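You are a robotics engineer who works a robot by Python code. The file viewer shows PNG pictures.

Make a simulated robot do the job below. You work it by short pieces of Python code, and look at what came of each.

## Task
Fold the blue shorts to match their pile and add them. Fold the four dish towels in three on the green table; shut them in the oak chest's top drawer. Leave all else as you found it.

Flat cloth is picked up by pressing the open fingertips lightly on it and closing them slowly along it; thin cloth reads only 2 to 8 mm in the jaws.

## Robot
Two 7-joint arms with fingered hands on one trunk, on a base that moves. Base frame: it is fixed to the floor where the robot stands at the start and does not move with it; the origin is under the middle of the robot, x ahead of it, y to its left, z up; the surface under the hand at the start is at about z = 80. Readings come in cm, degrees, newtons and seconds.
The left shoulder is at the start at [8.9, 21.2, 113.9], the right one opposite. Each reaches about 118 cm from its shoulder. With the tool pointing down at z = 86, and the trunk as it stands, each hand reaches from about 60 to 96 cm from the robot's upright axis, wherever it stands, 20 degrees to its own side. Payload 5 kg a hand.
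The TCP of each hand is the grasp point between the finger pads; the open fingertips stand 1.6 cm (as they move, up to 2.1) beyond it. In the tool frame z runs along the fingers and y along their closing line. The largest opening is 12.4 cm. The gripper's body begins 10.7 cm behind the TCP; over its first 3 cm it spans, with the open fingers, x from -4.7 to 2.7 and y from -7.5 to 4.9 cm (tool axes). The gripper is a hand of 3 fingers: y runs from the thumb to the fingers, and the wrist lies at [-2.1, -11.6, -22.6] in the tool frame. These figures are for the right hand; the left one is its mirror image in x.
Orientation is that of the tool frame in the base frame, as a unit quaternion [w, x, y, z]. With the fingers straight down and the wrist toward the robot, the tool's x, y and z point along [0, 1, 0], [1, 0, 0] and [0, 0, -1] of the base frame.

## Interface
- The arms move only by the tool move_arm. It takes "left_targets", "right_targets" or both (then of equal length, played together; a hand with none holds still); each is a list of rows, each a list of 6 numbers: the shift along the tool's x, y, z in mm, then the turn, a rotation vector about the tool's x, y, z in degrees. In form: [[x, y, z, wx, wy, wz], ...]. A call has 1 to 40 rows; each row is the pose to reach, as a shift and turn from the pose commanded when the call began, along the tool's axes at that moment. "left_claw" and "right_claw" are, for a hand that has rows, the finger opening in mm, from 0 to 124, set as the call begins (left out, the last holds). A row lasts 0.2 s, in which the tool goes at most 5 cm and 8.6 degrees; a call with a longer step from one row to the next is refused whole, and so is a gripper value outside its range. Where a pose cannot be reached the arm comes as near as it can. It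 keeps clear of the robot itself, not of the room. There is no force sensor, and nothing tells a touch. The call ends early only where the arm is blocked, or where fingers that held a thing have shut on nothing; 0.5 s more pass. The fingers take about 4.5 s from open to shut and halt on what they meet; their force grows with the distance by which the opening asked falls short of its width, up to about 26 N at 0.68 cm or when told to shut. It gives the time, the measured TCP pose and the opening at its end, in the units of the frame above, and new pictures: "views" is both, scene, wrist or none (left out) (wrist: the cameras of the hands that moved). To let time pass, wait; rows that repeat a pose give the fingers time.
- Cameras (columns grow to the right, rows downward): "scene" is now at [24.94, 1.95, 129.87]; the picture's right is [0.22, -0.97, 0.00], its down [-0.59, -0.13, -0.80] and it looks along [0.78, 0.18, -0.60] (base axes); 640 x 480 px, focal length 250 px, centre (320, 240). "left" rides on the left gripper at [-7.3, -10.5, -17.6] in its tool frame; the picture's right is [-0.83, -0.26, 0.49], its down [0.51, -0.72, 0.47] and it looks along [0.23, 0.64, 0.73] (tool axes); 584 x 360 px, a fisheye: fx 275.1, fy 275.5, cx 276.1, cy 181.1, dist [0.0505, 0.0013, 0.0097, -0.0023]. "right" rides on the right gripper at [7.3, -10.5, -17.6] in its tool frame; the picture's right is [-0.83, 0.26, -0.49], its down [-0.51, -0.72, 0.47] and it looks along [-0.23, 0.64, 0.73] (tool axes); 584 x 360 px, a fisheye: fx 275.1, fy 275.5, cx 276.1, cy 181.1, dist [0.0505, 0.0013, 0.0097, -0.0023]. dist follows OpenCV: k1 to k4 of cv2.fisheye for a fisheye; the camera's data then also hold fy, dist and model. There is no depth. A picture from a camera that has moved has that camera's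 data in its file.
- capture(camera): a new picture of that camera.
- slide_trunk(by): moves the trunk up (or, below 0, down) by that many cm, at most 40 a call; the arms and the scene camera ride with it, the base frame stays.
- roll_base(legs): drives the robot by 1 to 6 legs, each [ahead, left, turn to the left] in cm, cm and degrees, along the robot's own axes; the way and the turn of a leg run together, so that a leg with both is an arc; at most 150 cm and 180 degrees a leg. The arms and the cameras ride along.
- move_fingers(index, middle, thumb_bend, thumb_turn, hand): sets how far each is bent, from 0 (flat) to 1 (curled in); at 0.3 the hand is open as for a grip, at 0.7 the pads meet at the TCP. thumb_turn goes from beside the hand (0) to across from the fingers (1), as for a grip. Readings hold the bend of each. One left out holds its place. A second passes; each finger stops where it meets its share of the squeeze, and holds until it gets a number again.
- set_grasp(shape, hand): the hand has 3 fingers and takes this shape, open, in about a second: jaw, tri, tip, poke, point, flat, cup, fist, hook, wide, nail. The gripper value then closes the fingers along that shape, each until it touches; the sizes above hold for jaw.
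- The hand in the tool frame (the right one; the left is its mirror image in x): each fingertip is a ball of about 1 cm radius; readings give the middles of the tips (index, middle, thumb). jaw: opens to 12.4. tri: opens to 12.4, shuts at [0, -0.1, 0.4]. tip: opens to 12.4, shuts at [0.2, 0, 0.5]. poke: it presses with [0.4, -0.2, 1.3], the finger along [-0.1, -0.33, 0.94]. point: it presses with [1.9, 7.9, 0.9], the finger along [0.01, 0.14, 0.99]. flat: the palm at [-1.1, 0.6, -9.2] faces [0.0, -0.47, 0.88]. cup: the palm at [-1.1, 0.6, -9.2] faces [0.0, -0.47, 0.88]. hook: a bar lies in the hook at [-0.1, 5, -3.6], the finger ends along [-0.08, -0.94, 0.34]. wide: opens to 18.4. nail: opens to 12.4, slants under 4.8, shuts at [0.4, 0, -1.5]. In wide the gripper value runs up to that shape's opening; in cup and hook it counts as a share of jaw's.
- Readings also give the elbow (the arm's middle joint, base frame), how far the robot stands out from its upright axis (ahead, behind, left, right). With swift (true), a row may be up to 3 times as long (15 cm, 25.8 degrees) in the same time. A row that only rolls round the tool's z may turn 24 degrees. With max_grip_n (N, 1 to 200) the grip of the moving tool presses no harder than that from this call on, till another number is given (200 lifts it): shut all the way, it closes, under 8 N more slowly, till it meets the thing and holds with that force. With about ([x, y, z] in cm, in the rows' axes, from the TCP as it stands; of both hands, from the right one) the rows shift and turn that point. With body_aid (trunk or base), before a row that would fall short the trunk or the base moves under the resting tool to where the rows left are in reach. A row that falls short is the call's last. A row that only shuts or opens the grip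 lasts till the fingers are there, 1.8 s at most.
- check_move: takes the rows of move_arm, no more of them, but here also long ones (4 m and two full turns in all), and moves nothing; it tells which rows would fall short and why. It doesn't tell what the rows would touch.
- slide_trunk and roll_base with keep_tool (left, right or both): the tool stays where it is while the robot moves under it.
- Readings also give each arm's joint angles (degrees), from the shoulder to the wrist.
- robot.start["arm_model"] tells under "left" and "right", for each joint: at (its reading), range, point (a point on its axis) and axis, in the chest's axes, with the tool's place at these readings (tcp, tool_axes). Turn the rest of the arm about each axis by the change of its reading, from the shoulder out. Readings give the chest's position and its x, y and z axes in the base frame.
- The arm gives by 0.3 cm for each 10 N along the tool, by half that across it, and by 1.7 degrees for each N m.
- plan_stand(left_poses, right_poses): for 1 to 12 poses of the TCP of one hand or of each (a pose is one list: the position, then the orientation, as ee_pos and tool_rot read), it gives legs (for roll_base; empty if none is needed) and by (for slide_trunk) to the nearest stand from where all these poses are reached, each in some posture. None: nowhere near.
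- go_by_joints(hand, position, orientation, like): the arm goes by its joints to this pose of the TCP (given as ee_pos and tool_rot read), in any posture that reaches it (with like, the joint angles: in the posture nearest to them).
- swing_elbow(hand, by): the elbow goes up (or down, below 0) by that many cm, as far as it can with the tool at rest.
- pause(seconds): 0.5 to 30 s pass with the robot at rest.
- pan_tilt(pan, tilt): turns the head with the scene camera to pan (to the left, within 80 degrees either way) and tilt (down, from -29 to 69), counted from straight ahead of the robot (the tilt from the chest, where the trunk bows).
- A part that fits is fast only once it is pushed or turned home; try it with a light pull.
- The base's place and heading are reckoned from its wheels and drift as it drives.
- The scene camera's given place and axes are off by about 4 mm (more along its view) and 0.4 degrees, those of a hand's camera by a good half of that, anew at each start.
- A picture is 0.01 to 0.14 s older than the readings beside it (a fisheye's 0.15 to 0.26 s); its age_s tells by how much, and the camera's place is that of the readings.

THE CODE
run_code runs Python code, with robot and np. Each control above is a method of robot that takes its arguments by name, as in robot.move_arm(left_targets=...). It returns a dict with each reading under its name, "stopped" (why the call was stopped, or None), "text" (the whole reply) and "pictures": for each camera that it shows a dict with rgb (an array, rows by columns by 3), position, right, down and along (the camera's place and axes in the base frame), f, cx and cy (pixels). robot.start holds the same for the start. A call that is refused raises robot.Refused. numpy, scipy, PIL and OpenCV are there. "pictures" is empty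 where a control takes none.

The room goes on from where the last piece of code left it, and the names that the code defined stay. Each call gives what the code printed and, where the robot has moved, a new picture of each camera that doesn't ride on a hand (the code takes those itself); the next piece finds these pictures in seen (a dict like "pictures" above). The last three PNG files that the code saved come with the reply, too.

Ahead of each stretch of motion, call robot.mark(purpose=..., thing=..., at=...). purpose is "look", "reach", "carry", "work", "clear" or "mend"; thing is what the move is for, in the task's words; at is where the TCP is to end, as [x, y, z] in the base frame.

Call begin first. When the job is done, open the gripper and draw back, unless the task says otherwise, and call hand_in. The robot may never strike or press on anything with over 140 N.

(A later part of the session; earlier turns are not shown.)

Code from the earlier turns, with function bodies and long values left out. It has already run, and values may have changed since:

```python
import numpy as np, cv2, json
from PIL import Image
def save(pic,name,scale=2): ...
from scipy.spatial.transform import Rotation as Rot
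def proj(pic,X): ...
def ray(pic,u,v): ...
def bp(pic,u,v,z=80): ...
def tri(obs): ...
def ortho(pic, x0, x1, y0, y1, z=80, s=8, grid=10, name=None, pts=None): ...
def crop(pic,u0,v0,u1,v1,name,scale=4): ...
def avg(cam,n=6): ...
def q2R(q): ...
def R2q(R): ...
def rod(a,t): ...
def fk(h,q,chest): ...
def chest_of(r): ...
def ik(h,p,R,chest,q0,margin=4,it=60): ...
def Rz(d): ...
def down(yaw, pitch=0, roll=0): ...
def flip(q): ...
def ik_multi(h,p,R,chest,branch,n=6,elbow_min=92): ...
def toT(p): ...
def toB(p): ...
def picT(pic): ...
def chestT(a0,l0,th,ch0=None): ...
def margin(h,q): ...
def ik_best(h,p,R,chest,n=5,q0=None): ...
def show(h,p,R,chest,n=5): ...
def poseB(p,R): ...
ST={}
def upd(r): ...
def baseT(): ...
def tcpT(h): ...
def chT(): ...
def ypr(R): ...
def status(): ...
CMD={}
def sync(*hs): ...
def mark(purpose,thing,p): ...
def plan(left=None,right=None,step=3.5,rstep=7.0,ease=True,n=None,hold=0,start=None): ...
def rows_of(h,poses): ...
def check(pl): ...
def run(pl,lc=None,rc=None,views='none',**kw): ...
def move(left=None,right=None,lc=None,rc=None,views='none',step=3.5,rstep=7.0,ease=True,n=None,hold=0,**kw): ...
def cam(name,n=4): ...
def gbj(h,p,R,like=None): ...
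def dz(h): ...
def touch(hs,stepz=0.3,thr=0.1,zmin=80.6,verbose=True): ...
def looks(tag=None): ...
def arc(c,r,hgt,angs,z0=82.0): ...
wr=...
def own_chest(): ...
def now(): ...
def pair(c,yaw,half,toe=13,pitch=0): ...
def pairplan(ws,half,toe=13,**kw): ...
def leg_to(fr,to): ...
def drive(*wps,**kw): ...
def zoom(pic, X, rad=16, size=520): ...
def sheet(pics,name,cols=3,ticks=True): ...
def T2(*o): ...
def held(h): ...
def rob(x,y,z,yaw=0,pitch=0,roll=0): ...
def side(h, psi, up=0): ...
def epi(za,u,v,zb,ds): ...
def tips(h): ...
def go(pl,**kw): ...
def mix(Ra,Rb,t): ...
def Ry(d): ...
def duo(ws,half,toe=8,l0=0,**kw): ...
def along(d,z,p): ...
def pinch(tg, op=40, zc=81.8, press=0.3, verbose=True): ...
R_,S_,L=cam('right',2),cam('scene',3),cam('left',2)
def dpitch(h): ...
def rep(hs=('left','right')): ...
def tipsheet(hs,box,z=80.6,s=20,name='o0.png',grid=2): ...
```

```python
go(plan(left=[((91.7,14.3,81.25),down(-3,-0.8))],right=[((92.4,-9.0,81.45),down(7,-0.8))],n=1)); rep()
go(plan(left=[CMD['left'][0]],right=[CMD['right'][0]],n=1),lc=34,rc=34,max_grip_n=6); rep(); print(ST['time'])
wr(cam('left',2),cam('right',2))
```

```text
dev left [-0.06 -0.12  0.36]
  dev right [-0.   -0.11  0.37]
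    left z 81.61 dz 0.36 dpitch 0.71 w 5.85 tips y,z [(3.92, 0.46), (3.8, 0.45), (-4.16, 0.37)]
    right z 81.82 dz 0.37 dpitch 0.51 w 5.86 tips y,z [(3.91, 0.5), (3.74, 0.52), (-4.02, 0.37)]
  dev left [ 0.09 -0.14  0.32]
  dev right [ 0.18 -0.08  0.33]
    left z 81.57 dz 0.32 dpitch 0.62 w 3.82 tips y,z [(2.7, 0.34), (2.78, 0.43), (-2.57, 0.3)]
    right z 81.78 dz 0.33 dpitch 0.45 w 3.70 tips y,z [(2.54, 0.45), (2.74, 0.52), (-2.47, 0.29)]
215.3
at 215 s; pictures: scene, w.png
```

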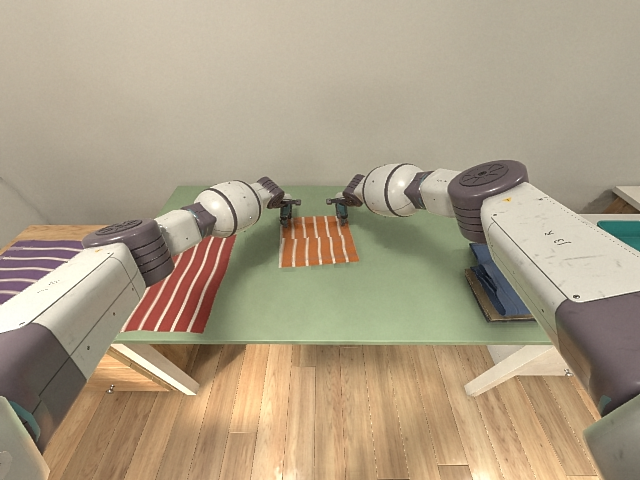

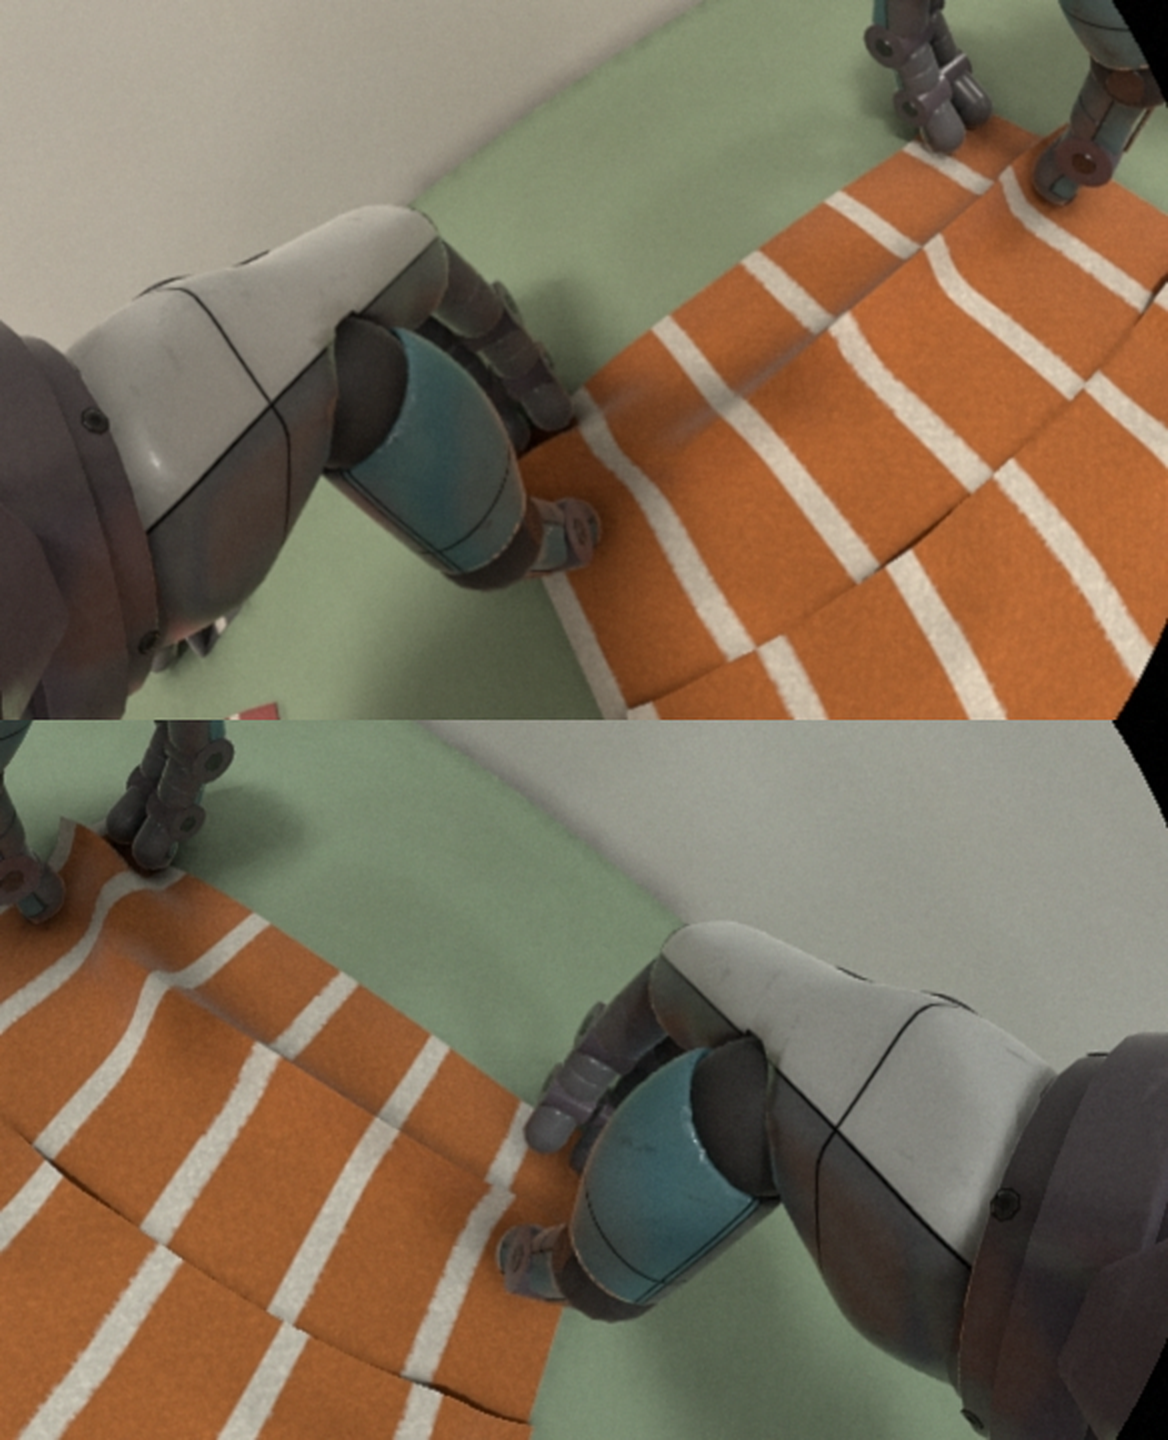

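```python
go(plan(left=[CMD['left'][0]],right=[CMD['right'][0]],n=1),lc=0,rc=0,max_grip_n=200); rep(); print(held('left'),held('right'))
R_,S_,L=cam('right',2),cam('scene',3),cam('left',2)
wr(L,R_); Image.fromarray(np.hstack([ortho(q,60,100,-18,22,z=80.6,s=13,grid=5) for q in (L,R_,S_)])).save('o0.png')
```

```text
dev left [-0.01 -0.03  0.43]
  dev right [-0.02  0.08  0.26]
    left z 81.68 dz 0.43 dpitch -0.02 w 0.00 tips y,z [(0.5, 0.54), (0.34, 0.52), (-1.4, 0.53)]
    right z 81.71 dz 0.26 dpitch 0.04 w 0.24 tips y,z [(0.76, 0.42), (0.53, 0.16), (-0.25, 0.02)]
1.82 0.9
at 219 s; pictures: scene, w.png, o0.png
```

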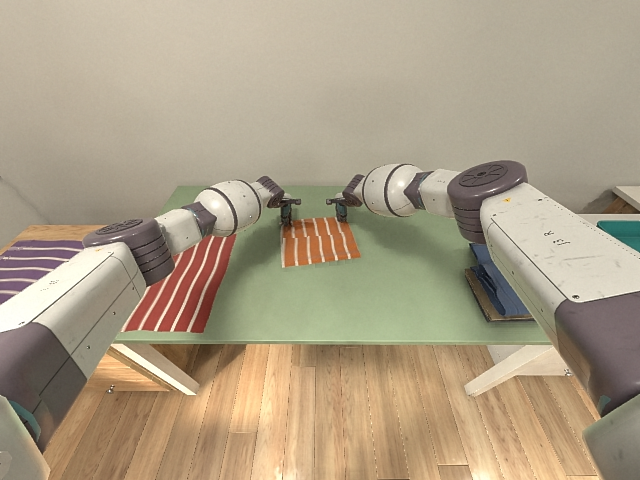

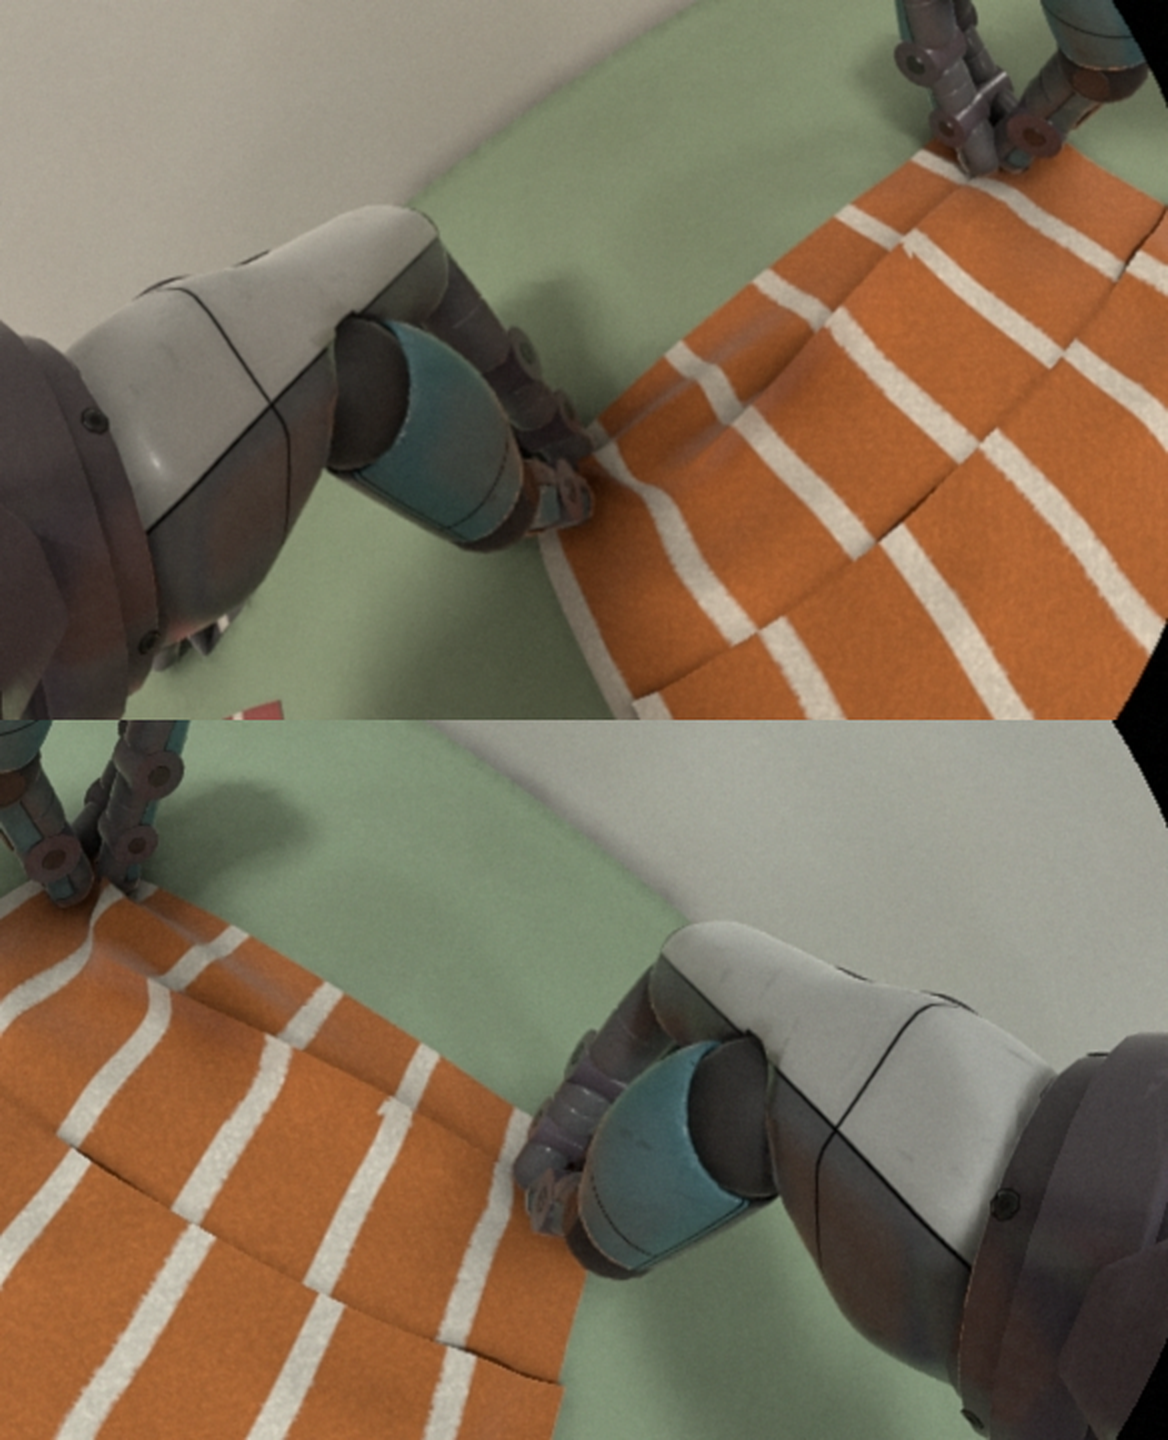

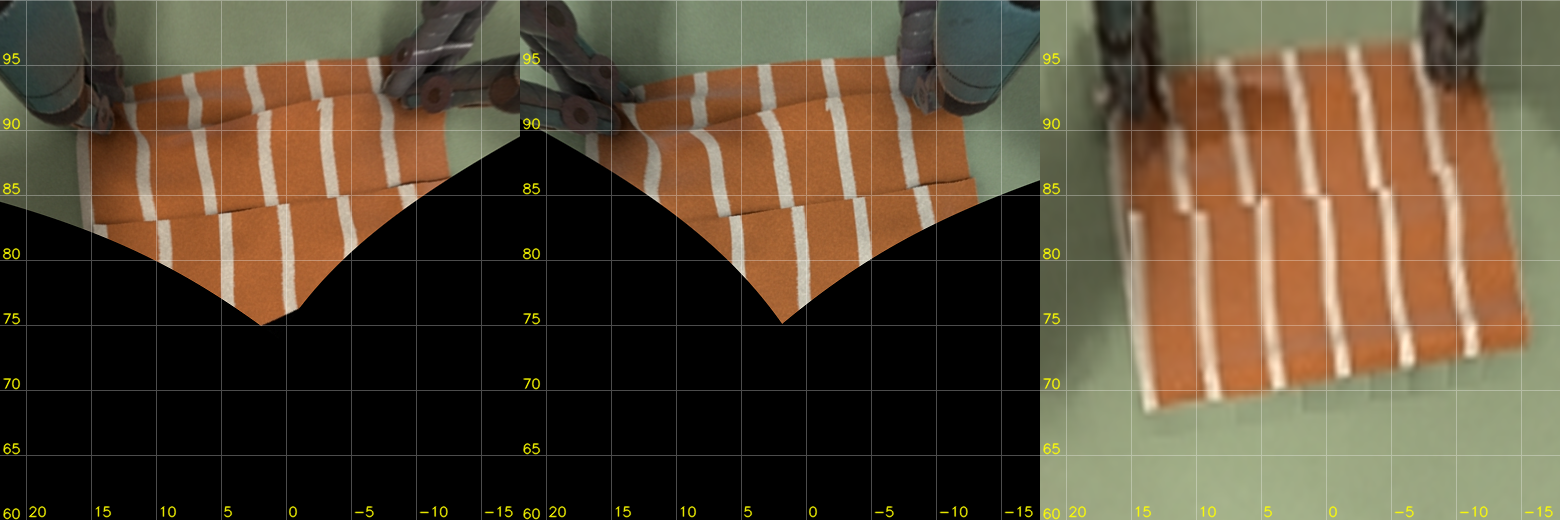

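```python
mark('work','orange dish towel',(75,12,83.5))
go(plan(left=[CMD['left'][0]+[-0.3,0,1.5],CMD['left'][0]+[-1.2,-0.1,3.5]],right=[CMD['right'][0]+[-0.2,0,1.5],CMD['right'][0]+[-0.8,-0.1,3.5]],step=1.0)); rep()
R_,S_,L=cam('right',2),cam('scene',3),cam('left',2)
wr(L,R_); Image.fromarray(np.hstack([ortho(q,60,100,-18,22,z=80.6,s=13,grid=5) for q in (L,R_,S_)])).save('o0.png')
```

```text
left z 84.64 dz -0.11 dpitch -0.02 w 0.00 tips y,z [(0.5, 0.54), (0.34, 0.52), (-1.4, 0.53)]
    right z 84.84 dz -0.11 dpitch -0.15 w 0.16 tips y,z [(0.87, 0.41), (0.72, 0.53), (-0.76, 0.21)]
at 221 s; pictures: scene, w.png, o0.png
```

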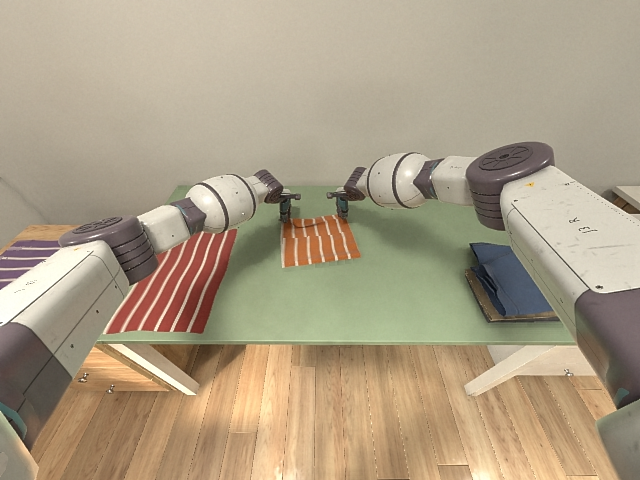

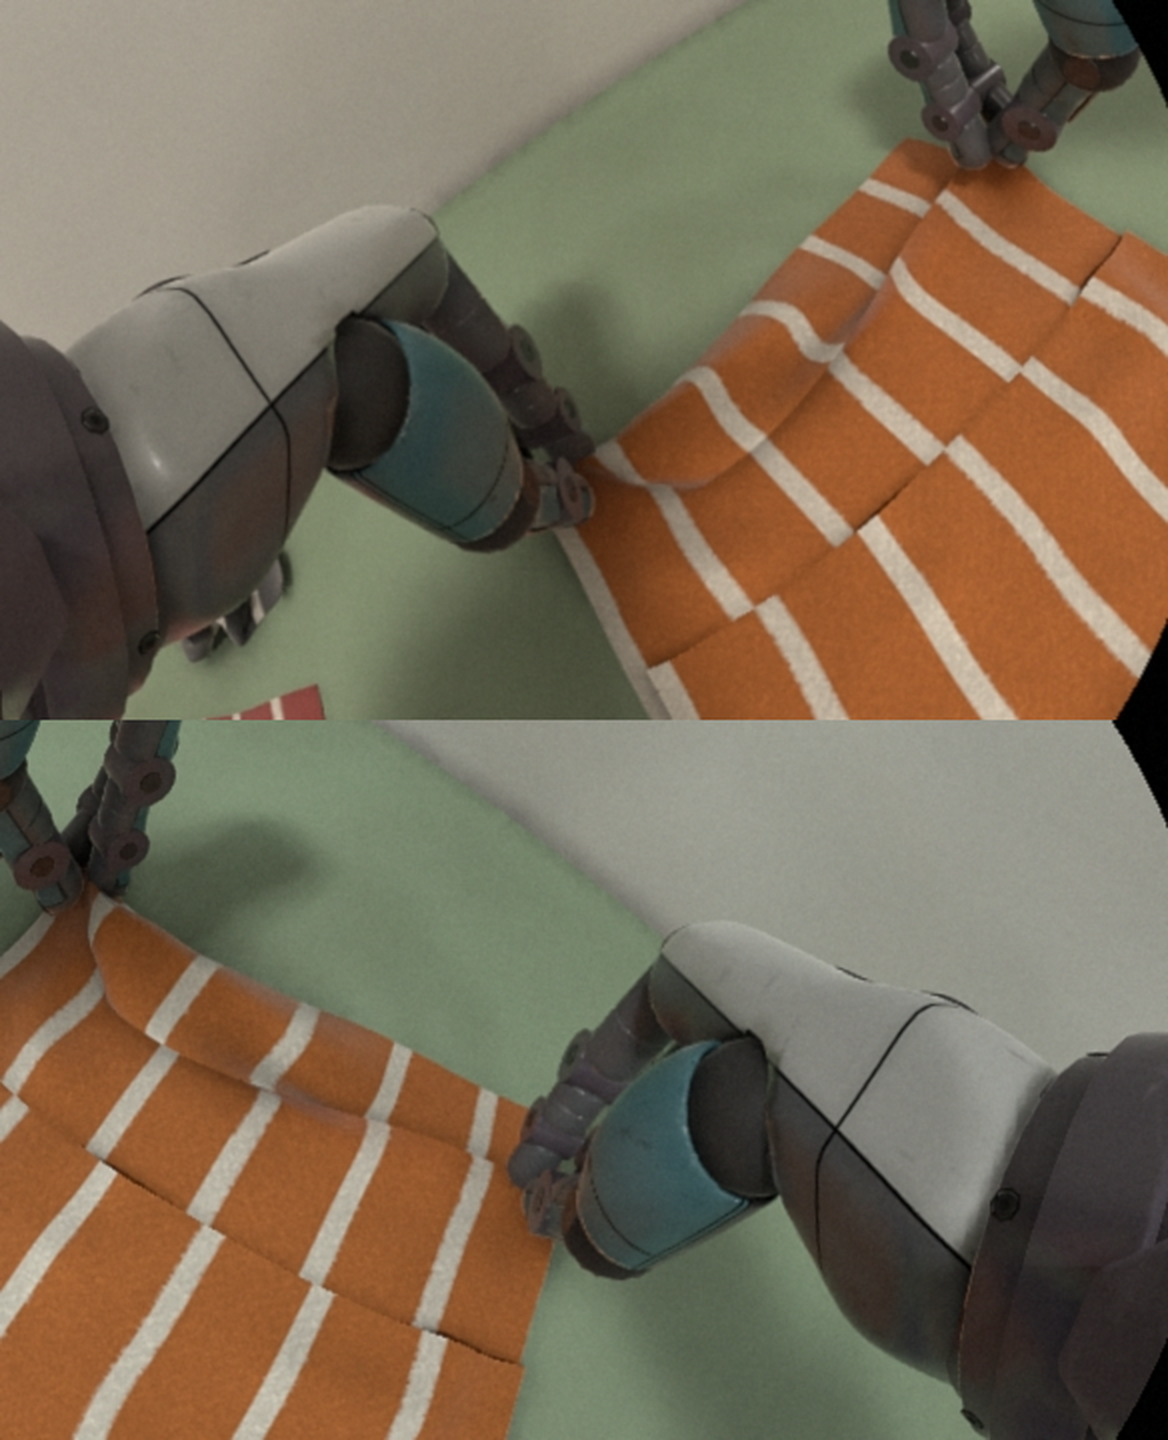

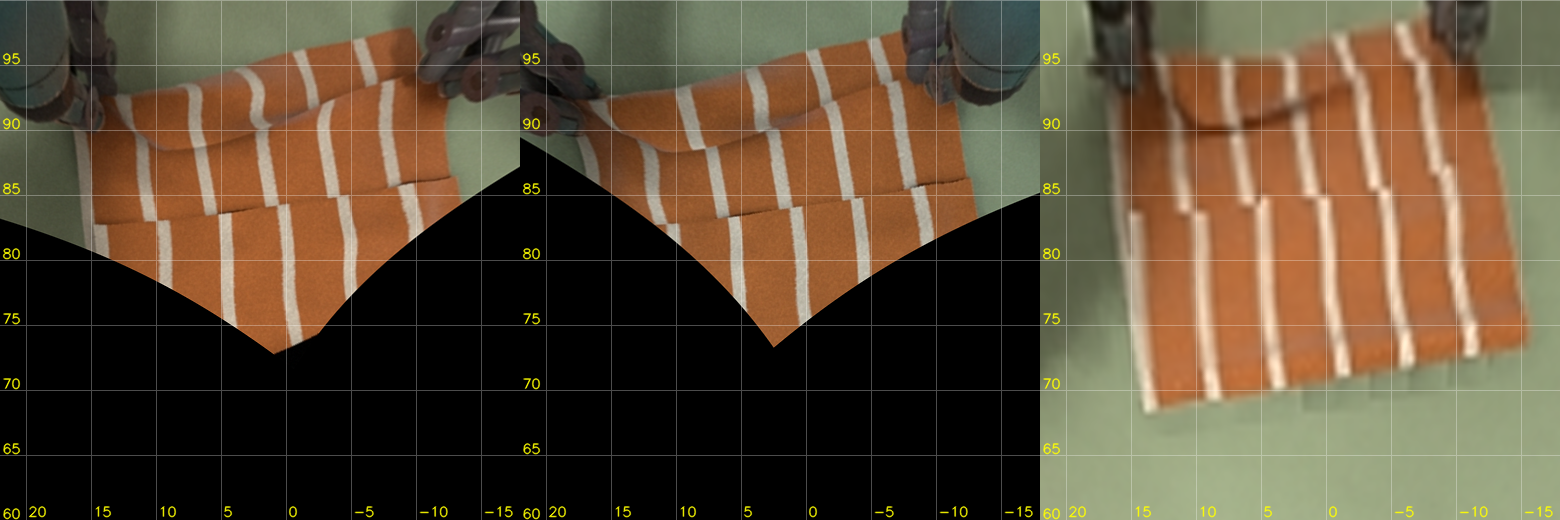

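```python
mark('mend','orange dish towel',(93,-5,82))
go(plan(left=[((88.8,14.5,88),down(0,0)),((87,14.8,90.5),down(0,0))],right=[((94,-9,87),down(10,0)),((96,-9,88),down(14,0))],step=1.2,n=10),rc=54); rep()
R_,S_,L=cam('right',2),cam('scene',3),cam('left',2)
wr(L,R_); Image.fromarray(np.hstack([ortho(q,62,102,-18,22,z=80.6,s=13,grid=5) for q in (L,R_,S_)])).save('o0.png')
```

```text
left z 90.41 dz -0.09 dpitch -0.32 w 0.00 tips y,z [(0.5, 0.54), (0.4, 0.55), (-1.4, 0.53)]
    right z 87.96 dz -0.04 dpitch -0.31 w 5.33 tips y,z [(3.64, 0.45), (3.6, 0.53), (-3.95, 0.25)]
at 225 s; pictures: scene, w.png, o0.png
```

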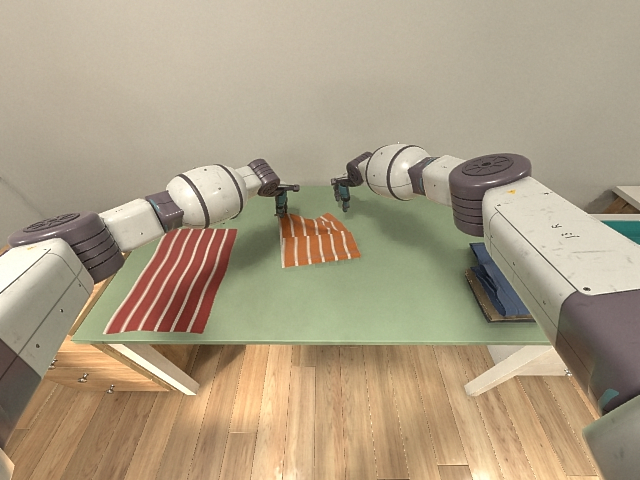

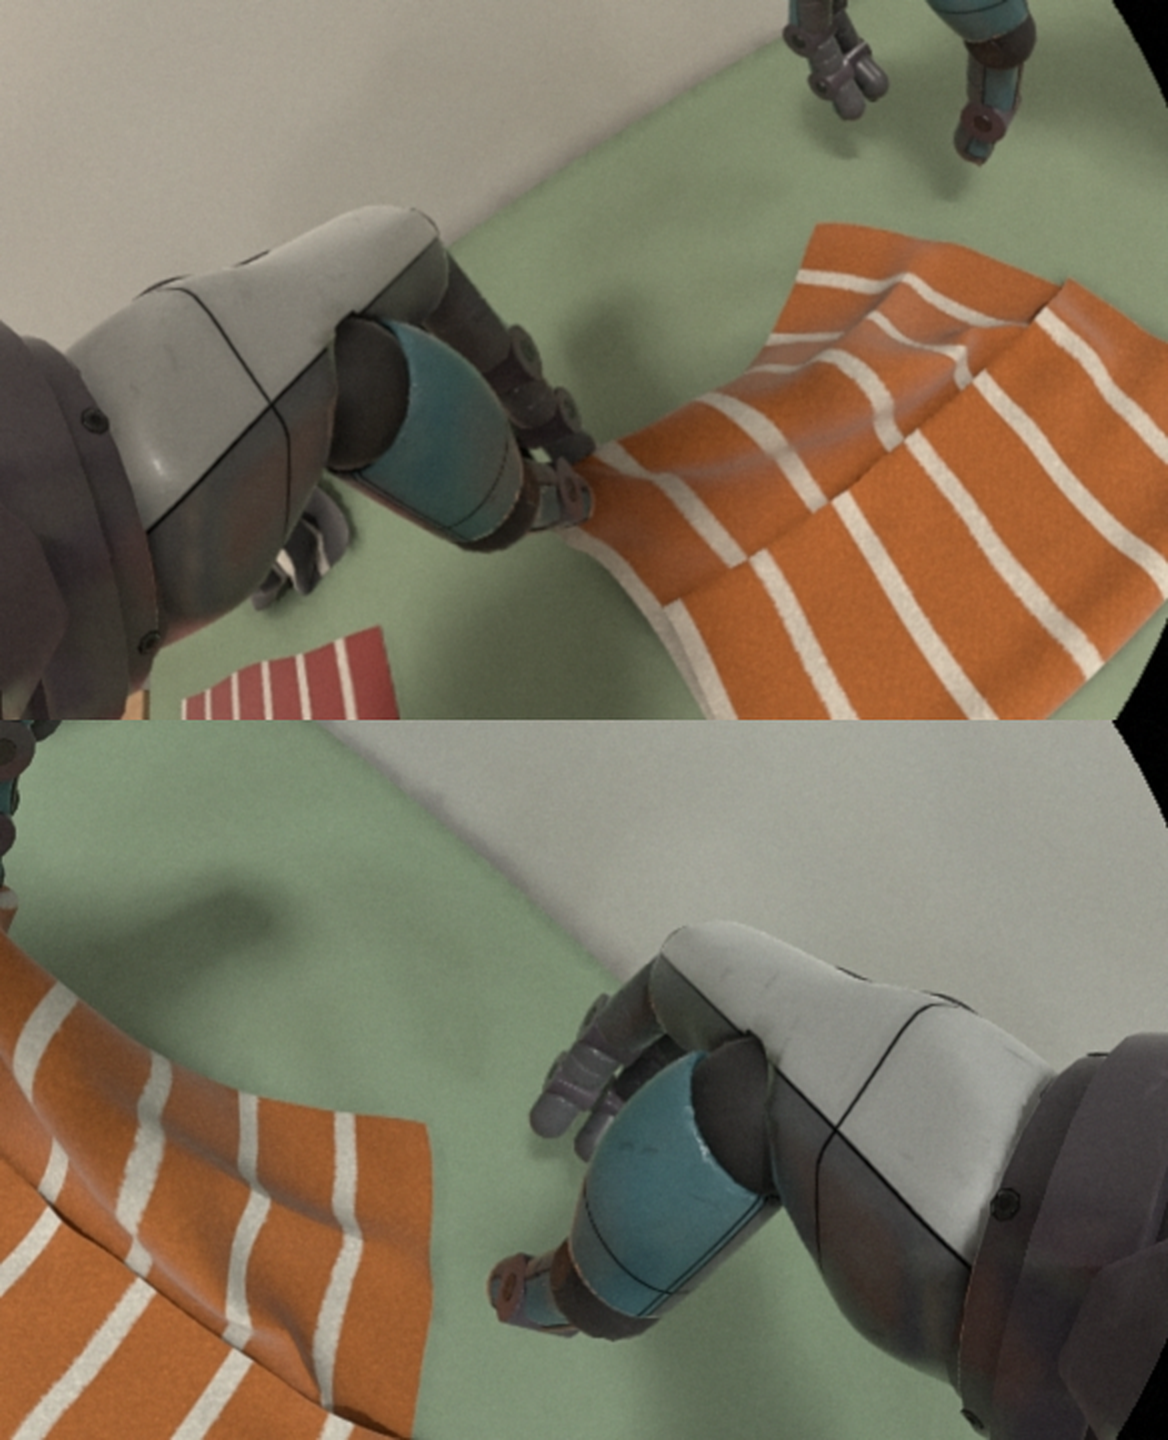

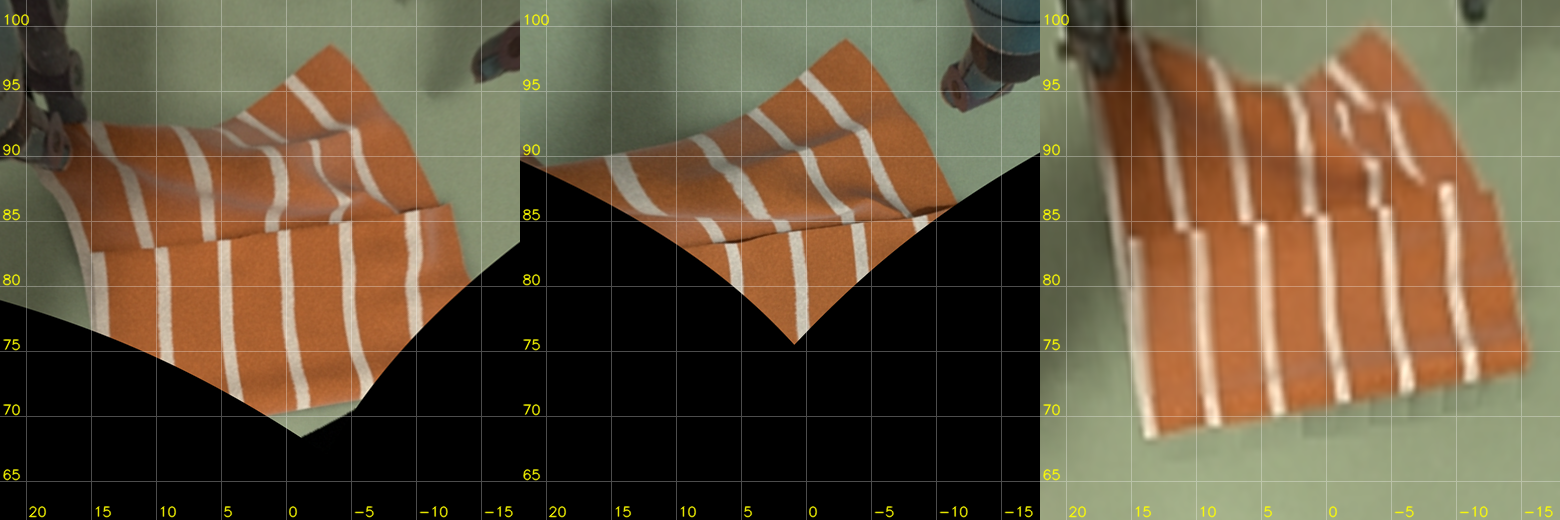

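```python
def balance(hs,tol=0.3):
    # level the press between thumb and fingers, from the wrist's give
    W={}
    for h in hs:
        d=dpitch(h)
        if abs(d)>tol:
            y,p,r=ypr(CMD[h][1]); W[h]=[(CMD[h][0],CMD[h][1]@Rot.from_euler('x',-d*1.3,degrees=True).as_matrix())]
    if W: run(plan(**W,n=1)); rep(hs)
go(plan(right=[((93.8,-3.8,84),down(37,-0.2))],step=2),rc=40); sync('right')
go(plan(right=[((93.8,-3.8,81.5),down(37,-0.2))],step=1.2)); rep(['right']); balance(['right'])
go(plan(right=[CMD['right'][0]],n=1),rc=20,max_grip_n=6); rep(['right'])
wr(cam('left',2),cam('right',2))
```

```text
dev right [0.01 0.03 0.37]
    right z 81.87 dz 0.37 dpitch 0.16 w 3.99 tips y,z [(2.85, 0.49), (2.91, 0.57), (-3.06, 0.43)]
  dev right [0.05 0.08 0.26]
    right z 81.76 dz 0.26 dpitch 0.23 w 2.29 tips y,z [(1.83, 0.49), (1.85, 0.39), (-1.64, 0.2)]
at 229 s; pictures: scene, w.png
```

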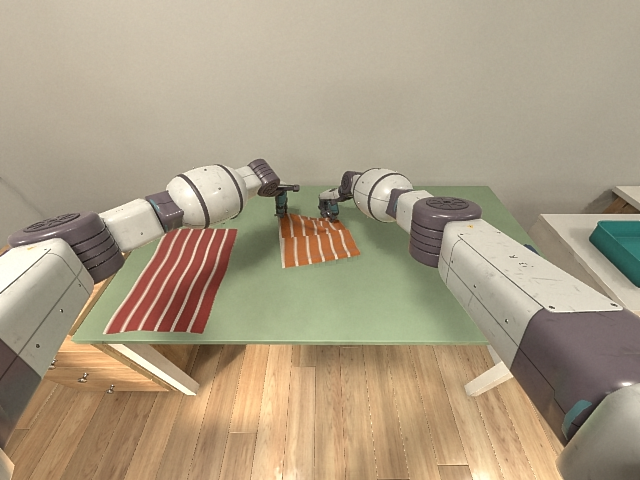

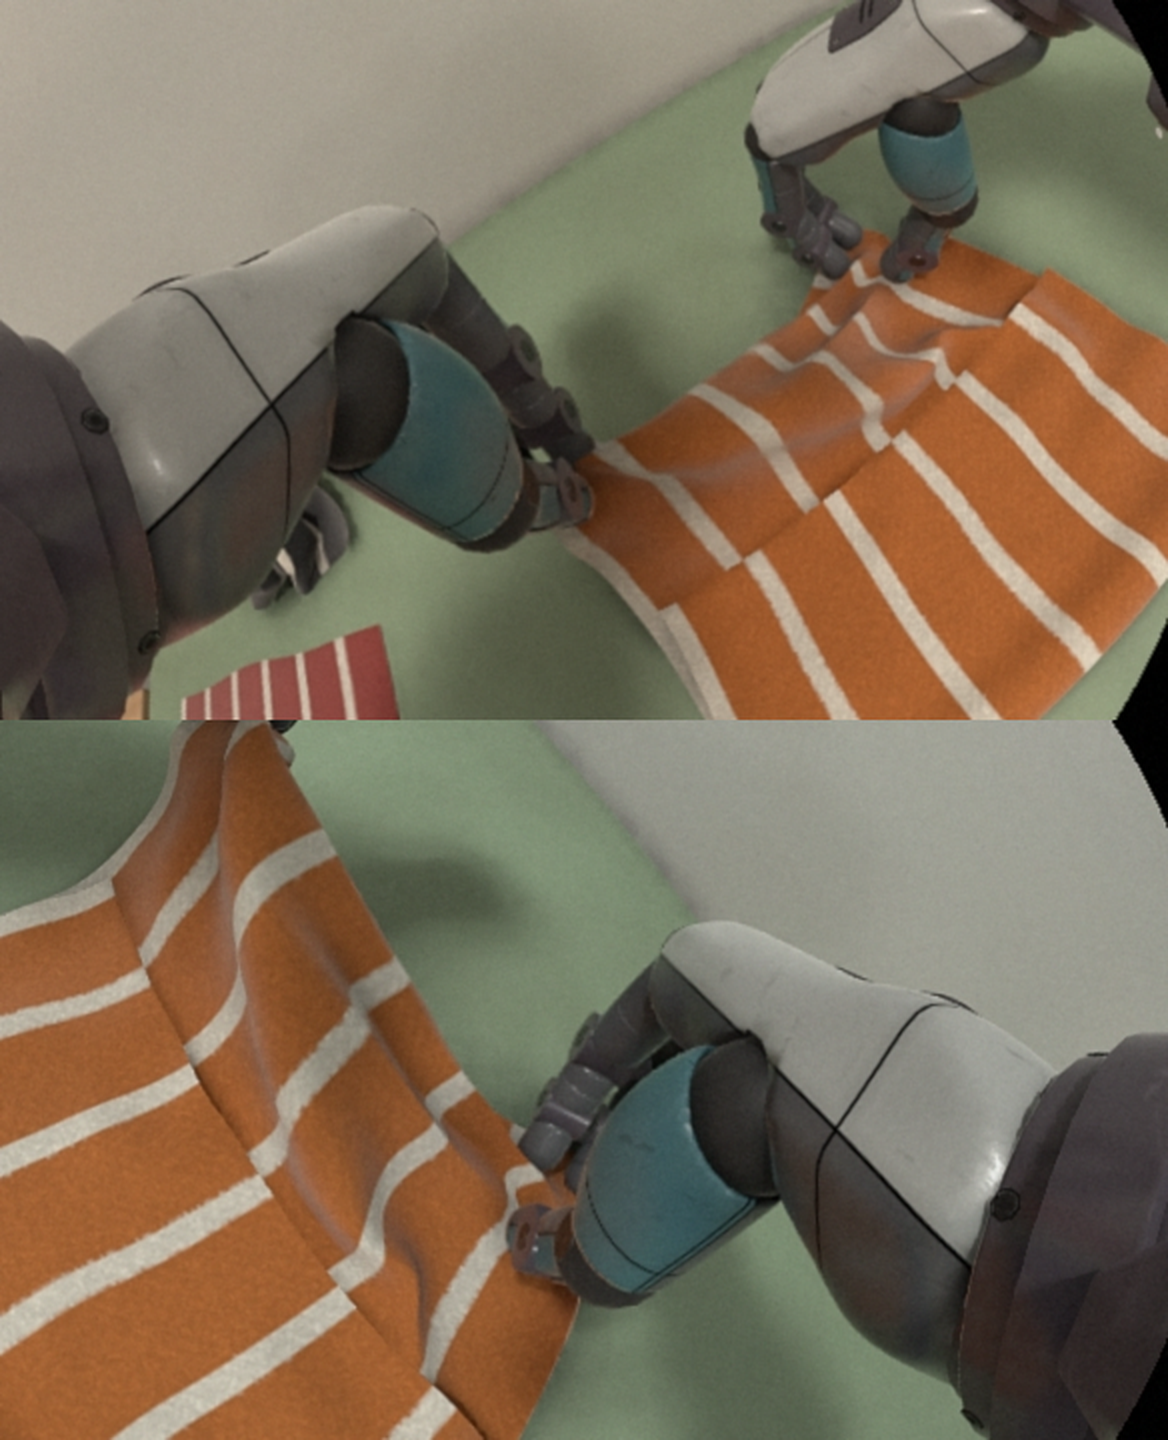

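```python
go(plan(right=[CMD['right'][0]],n=1),rc=0,max_grip_n=200); rep(['right']); print(held('right'))
C1=np.array([69.9,-0.5,0]); ang=9
def tw(d,lat,z): return C1+Rz(ang)@np.array([d,lat,0])+[0,0,z]
mark('work','orange dish towel',tw(8,12,83.5))
ok=go(plan(right=[((93.3,-4.5,84),down(32,0)),(tw(20,-10.5,88.5),down(20,0))],step=1.8)); print(held('right'))
wr(cam('left',2),cam('right',2),'w0.png')
if held('right')>1.0:
    ok=go(plan(left=[(tw(15,12.1,89.8),down(ang-8,10)),(tw(10.5,12.1,87),down(ang-8,22)),(tw(7.7,12.1,83.6),down(ang-8,30))],
               right=[(tw(15.5,-11.7,88.8),down(ang+8,10)),(tw(11.5,-11.8,86.5),down(ang+8,22)),(tw(8.8,-11.8,83.6),down(ang+8,30))],step=1.8,rstep=5)); rep()
    R_,S_,L=cam('right',2),cam('scene',3),cam('left',2)
    wr(L,R_); Image.fromarray(np.hstack([ortho(q,60,100,-20,22,z=80.9,s=13,grid=5) for q in (L,R_,S_)])).save('o0.png')
```

```text
right z 81.71 dz 0.21 dpitch -0.05 w 1.20 tips y,z [(1.2, 0.3), (1.02, 0.2), (-0.76, 0.07)]
1.87
1.44
  dev left [ 0.03 -0.26  0.01]
  dev right [-0.06  0.25  0.11]
    left z 83.61 dz 0.01 dpitch 0.00 w 0.00 tips y,z [(0.46, 0.57), (0.39, 0.53), (-1.4, 0.53)]
    right z 83.71 dz 0.11 dpitch 0.14 w 0.22 tips y,z [(1.1, 0.53), (0.47, 0.28), (-0.6, 0.04)]
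at 235 s; pictures: scene, w0.png, w.png, o0.png
```

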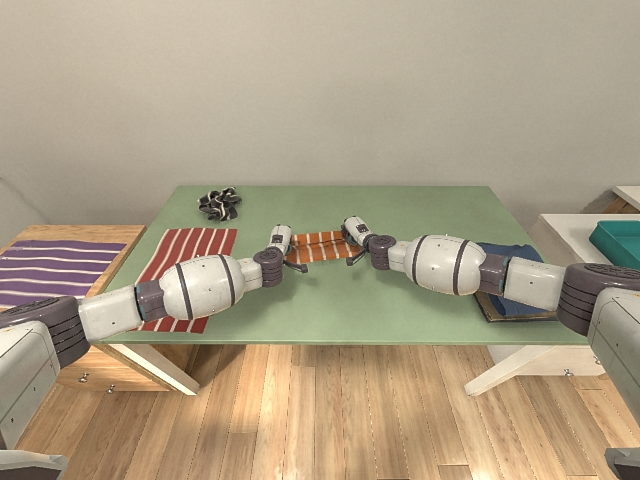

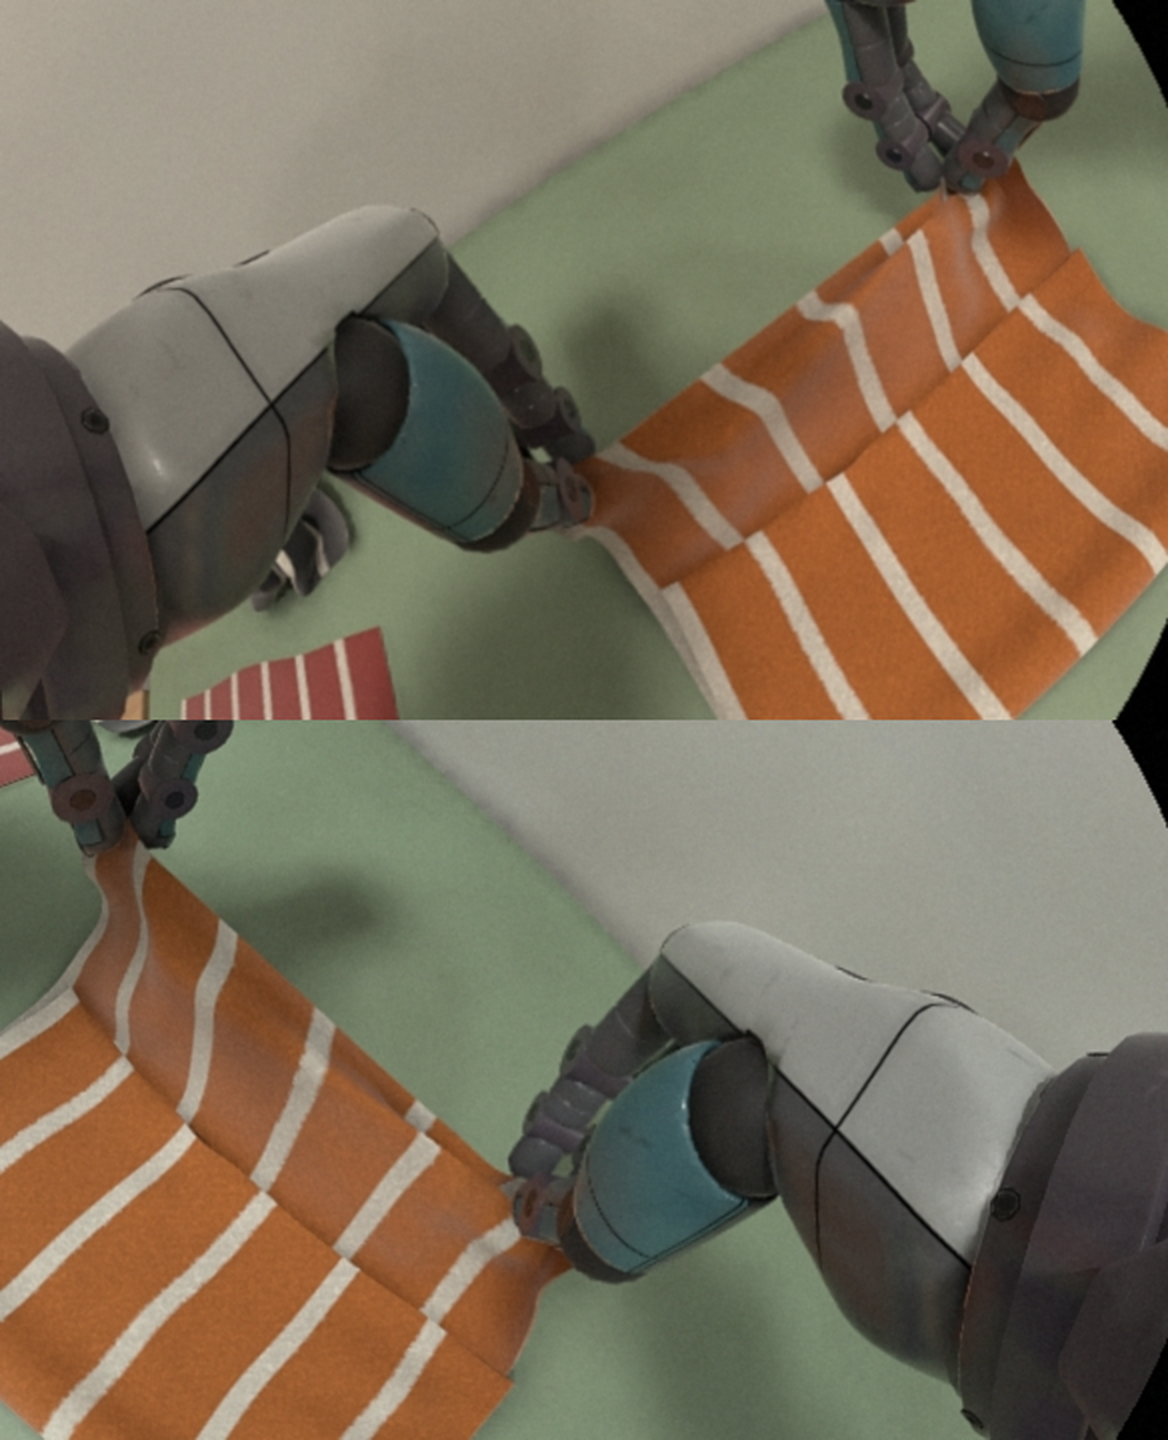

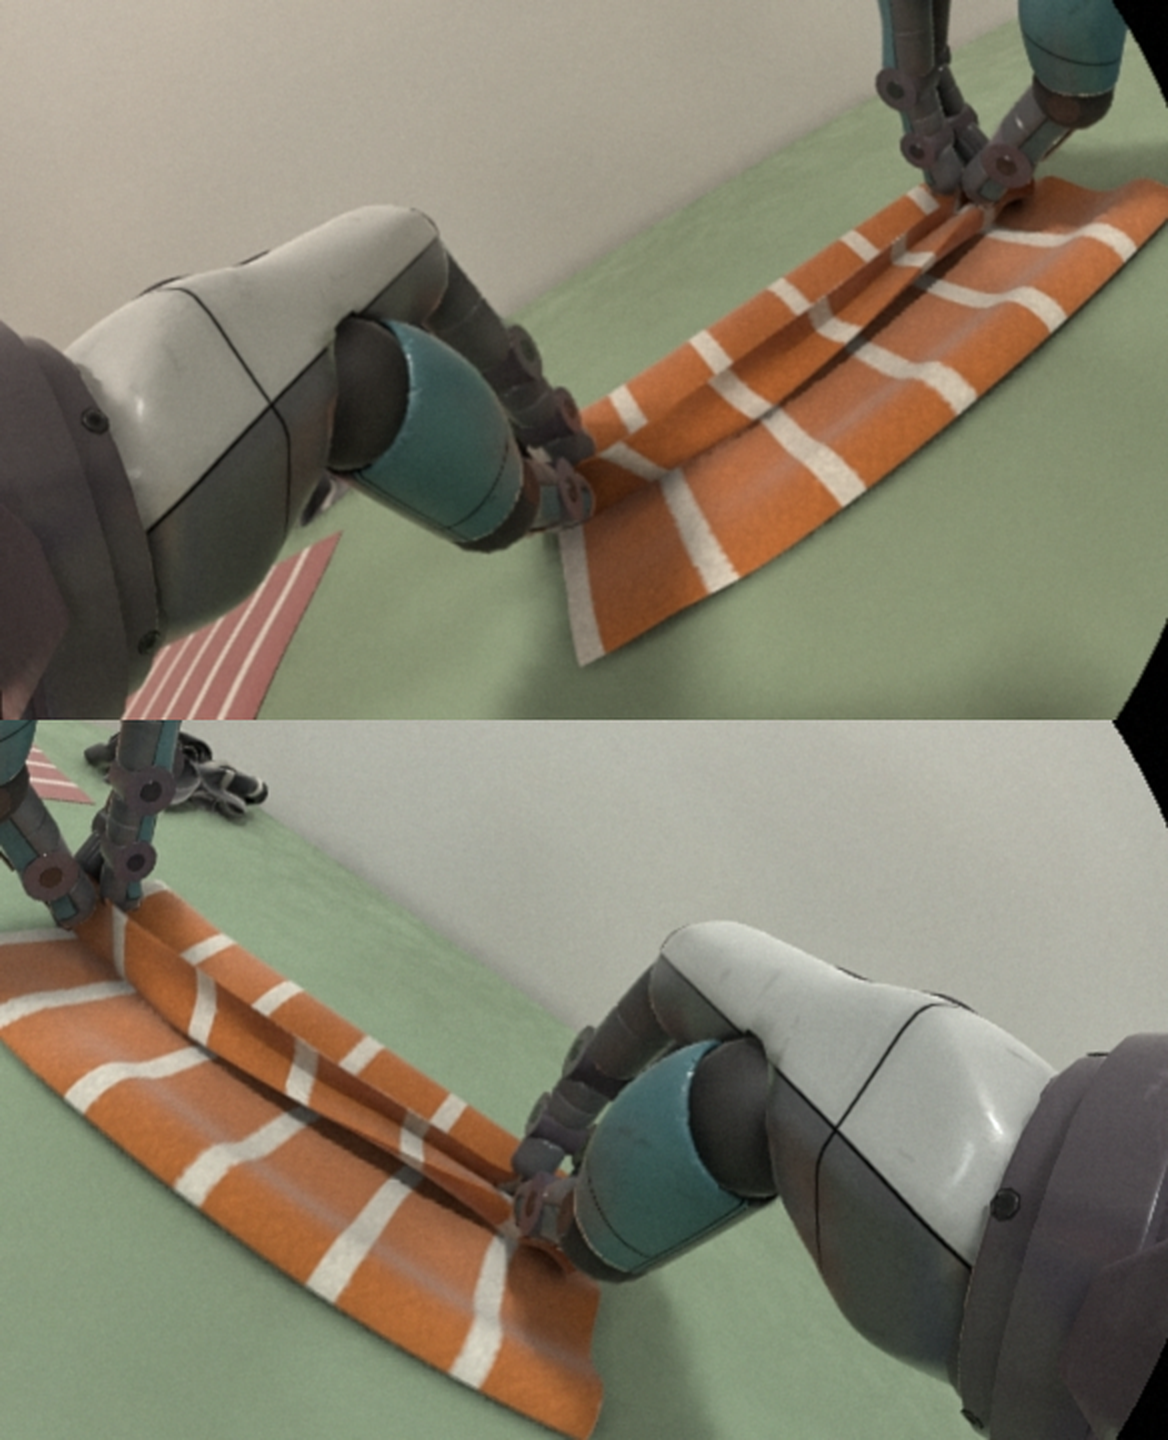

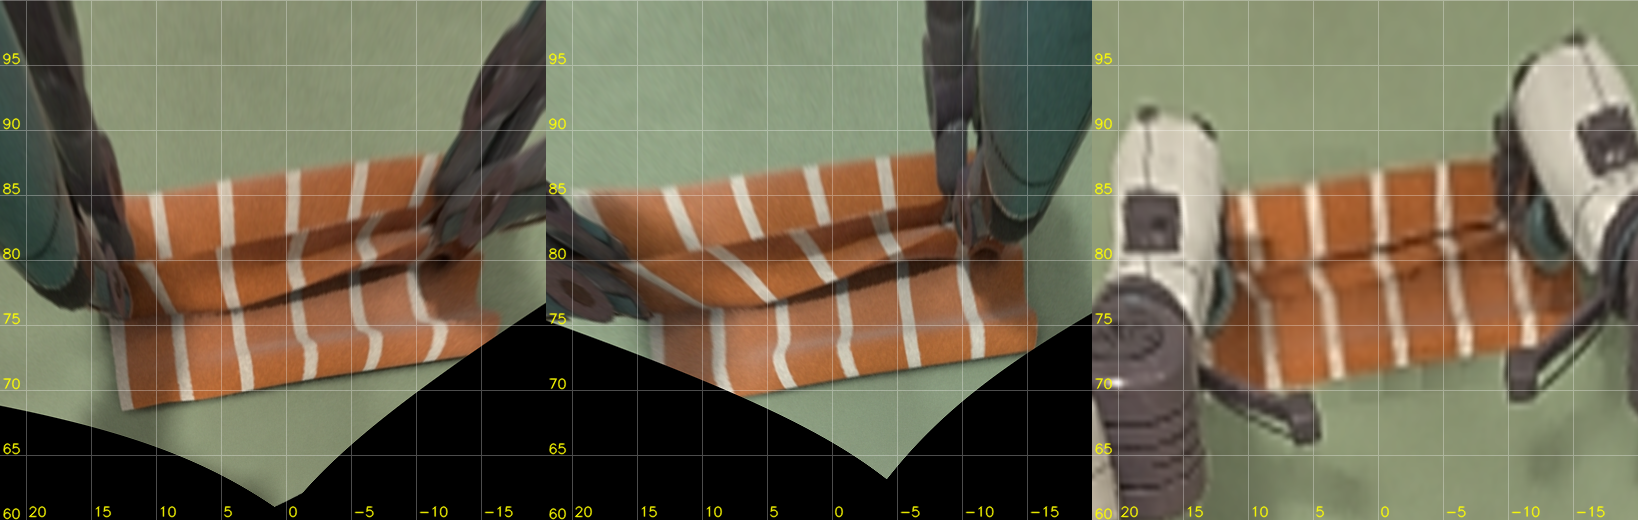

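```python
go(plan(left=[(tw(7.0,12.1,84.6),down(ang-8,43))],right=[(tw(8.0,-11.8,84.6),down(ang+8,43))],step=1.5,rstep=5))
mark('clear','orange dish towel',tw(0,14,95))
go(plan(left=[(tw(6.0,12.1,85.6),None)],right=[(tw(7.0,-11.8,85.6),None)],n=7,ease=False),lc=40,rc=40)
L0,R0_=cam('left',1),cam('right',1)
go(plan(left=[(tw(3,13,88),down(ang-8,35)),(tw(0,17,96),down(ang-10,15))],right=[(tw(4,-13,88),down(ang+8,35)),(tw(0,-17,96),down(ang+10,15))],step=3)); status()
R_,S_,L=cam('right',2),cam('scene',3),cam('left',2)
wr(L,R_); wr(L0,R0_,'w0.png'); Image.fromarray(np.hstack([ortho(q,60,100,-20,22,z=81.2,s=13,grid=5) for q in (L,R_,S_)])).save('o0.png')
```

```text
dev left [-0.03 -0.26  0.02]
  dev right [-0.13  0.24  0.02]
t 240.6 base [-0.4, 0.2, -0.1] chest [-1.0, -0.2, 137.3] bow 9.5 travel [-55.2, 1.2] stopped None
   left [67.25, 16.17, 95.98] [-1.0, 15.0, 0.3] w 3.96 q [66, 52, -78, 117, 15, -67, 76] elbow [28, 57, 120]
  right [72.54, -17.29, 95.97] [18.9, 15.2, 0.1] w 4.04 q [87, 54, -102, 107, 24, -38, 70] elbow [31, -58, 129]
at 241 s; pictures: scene, w.png, w0.png, o0.png
```

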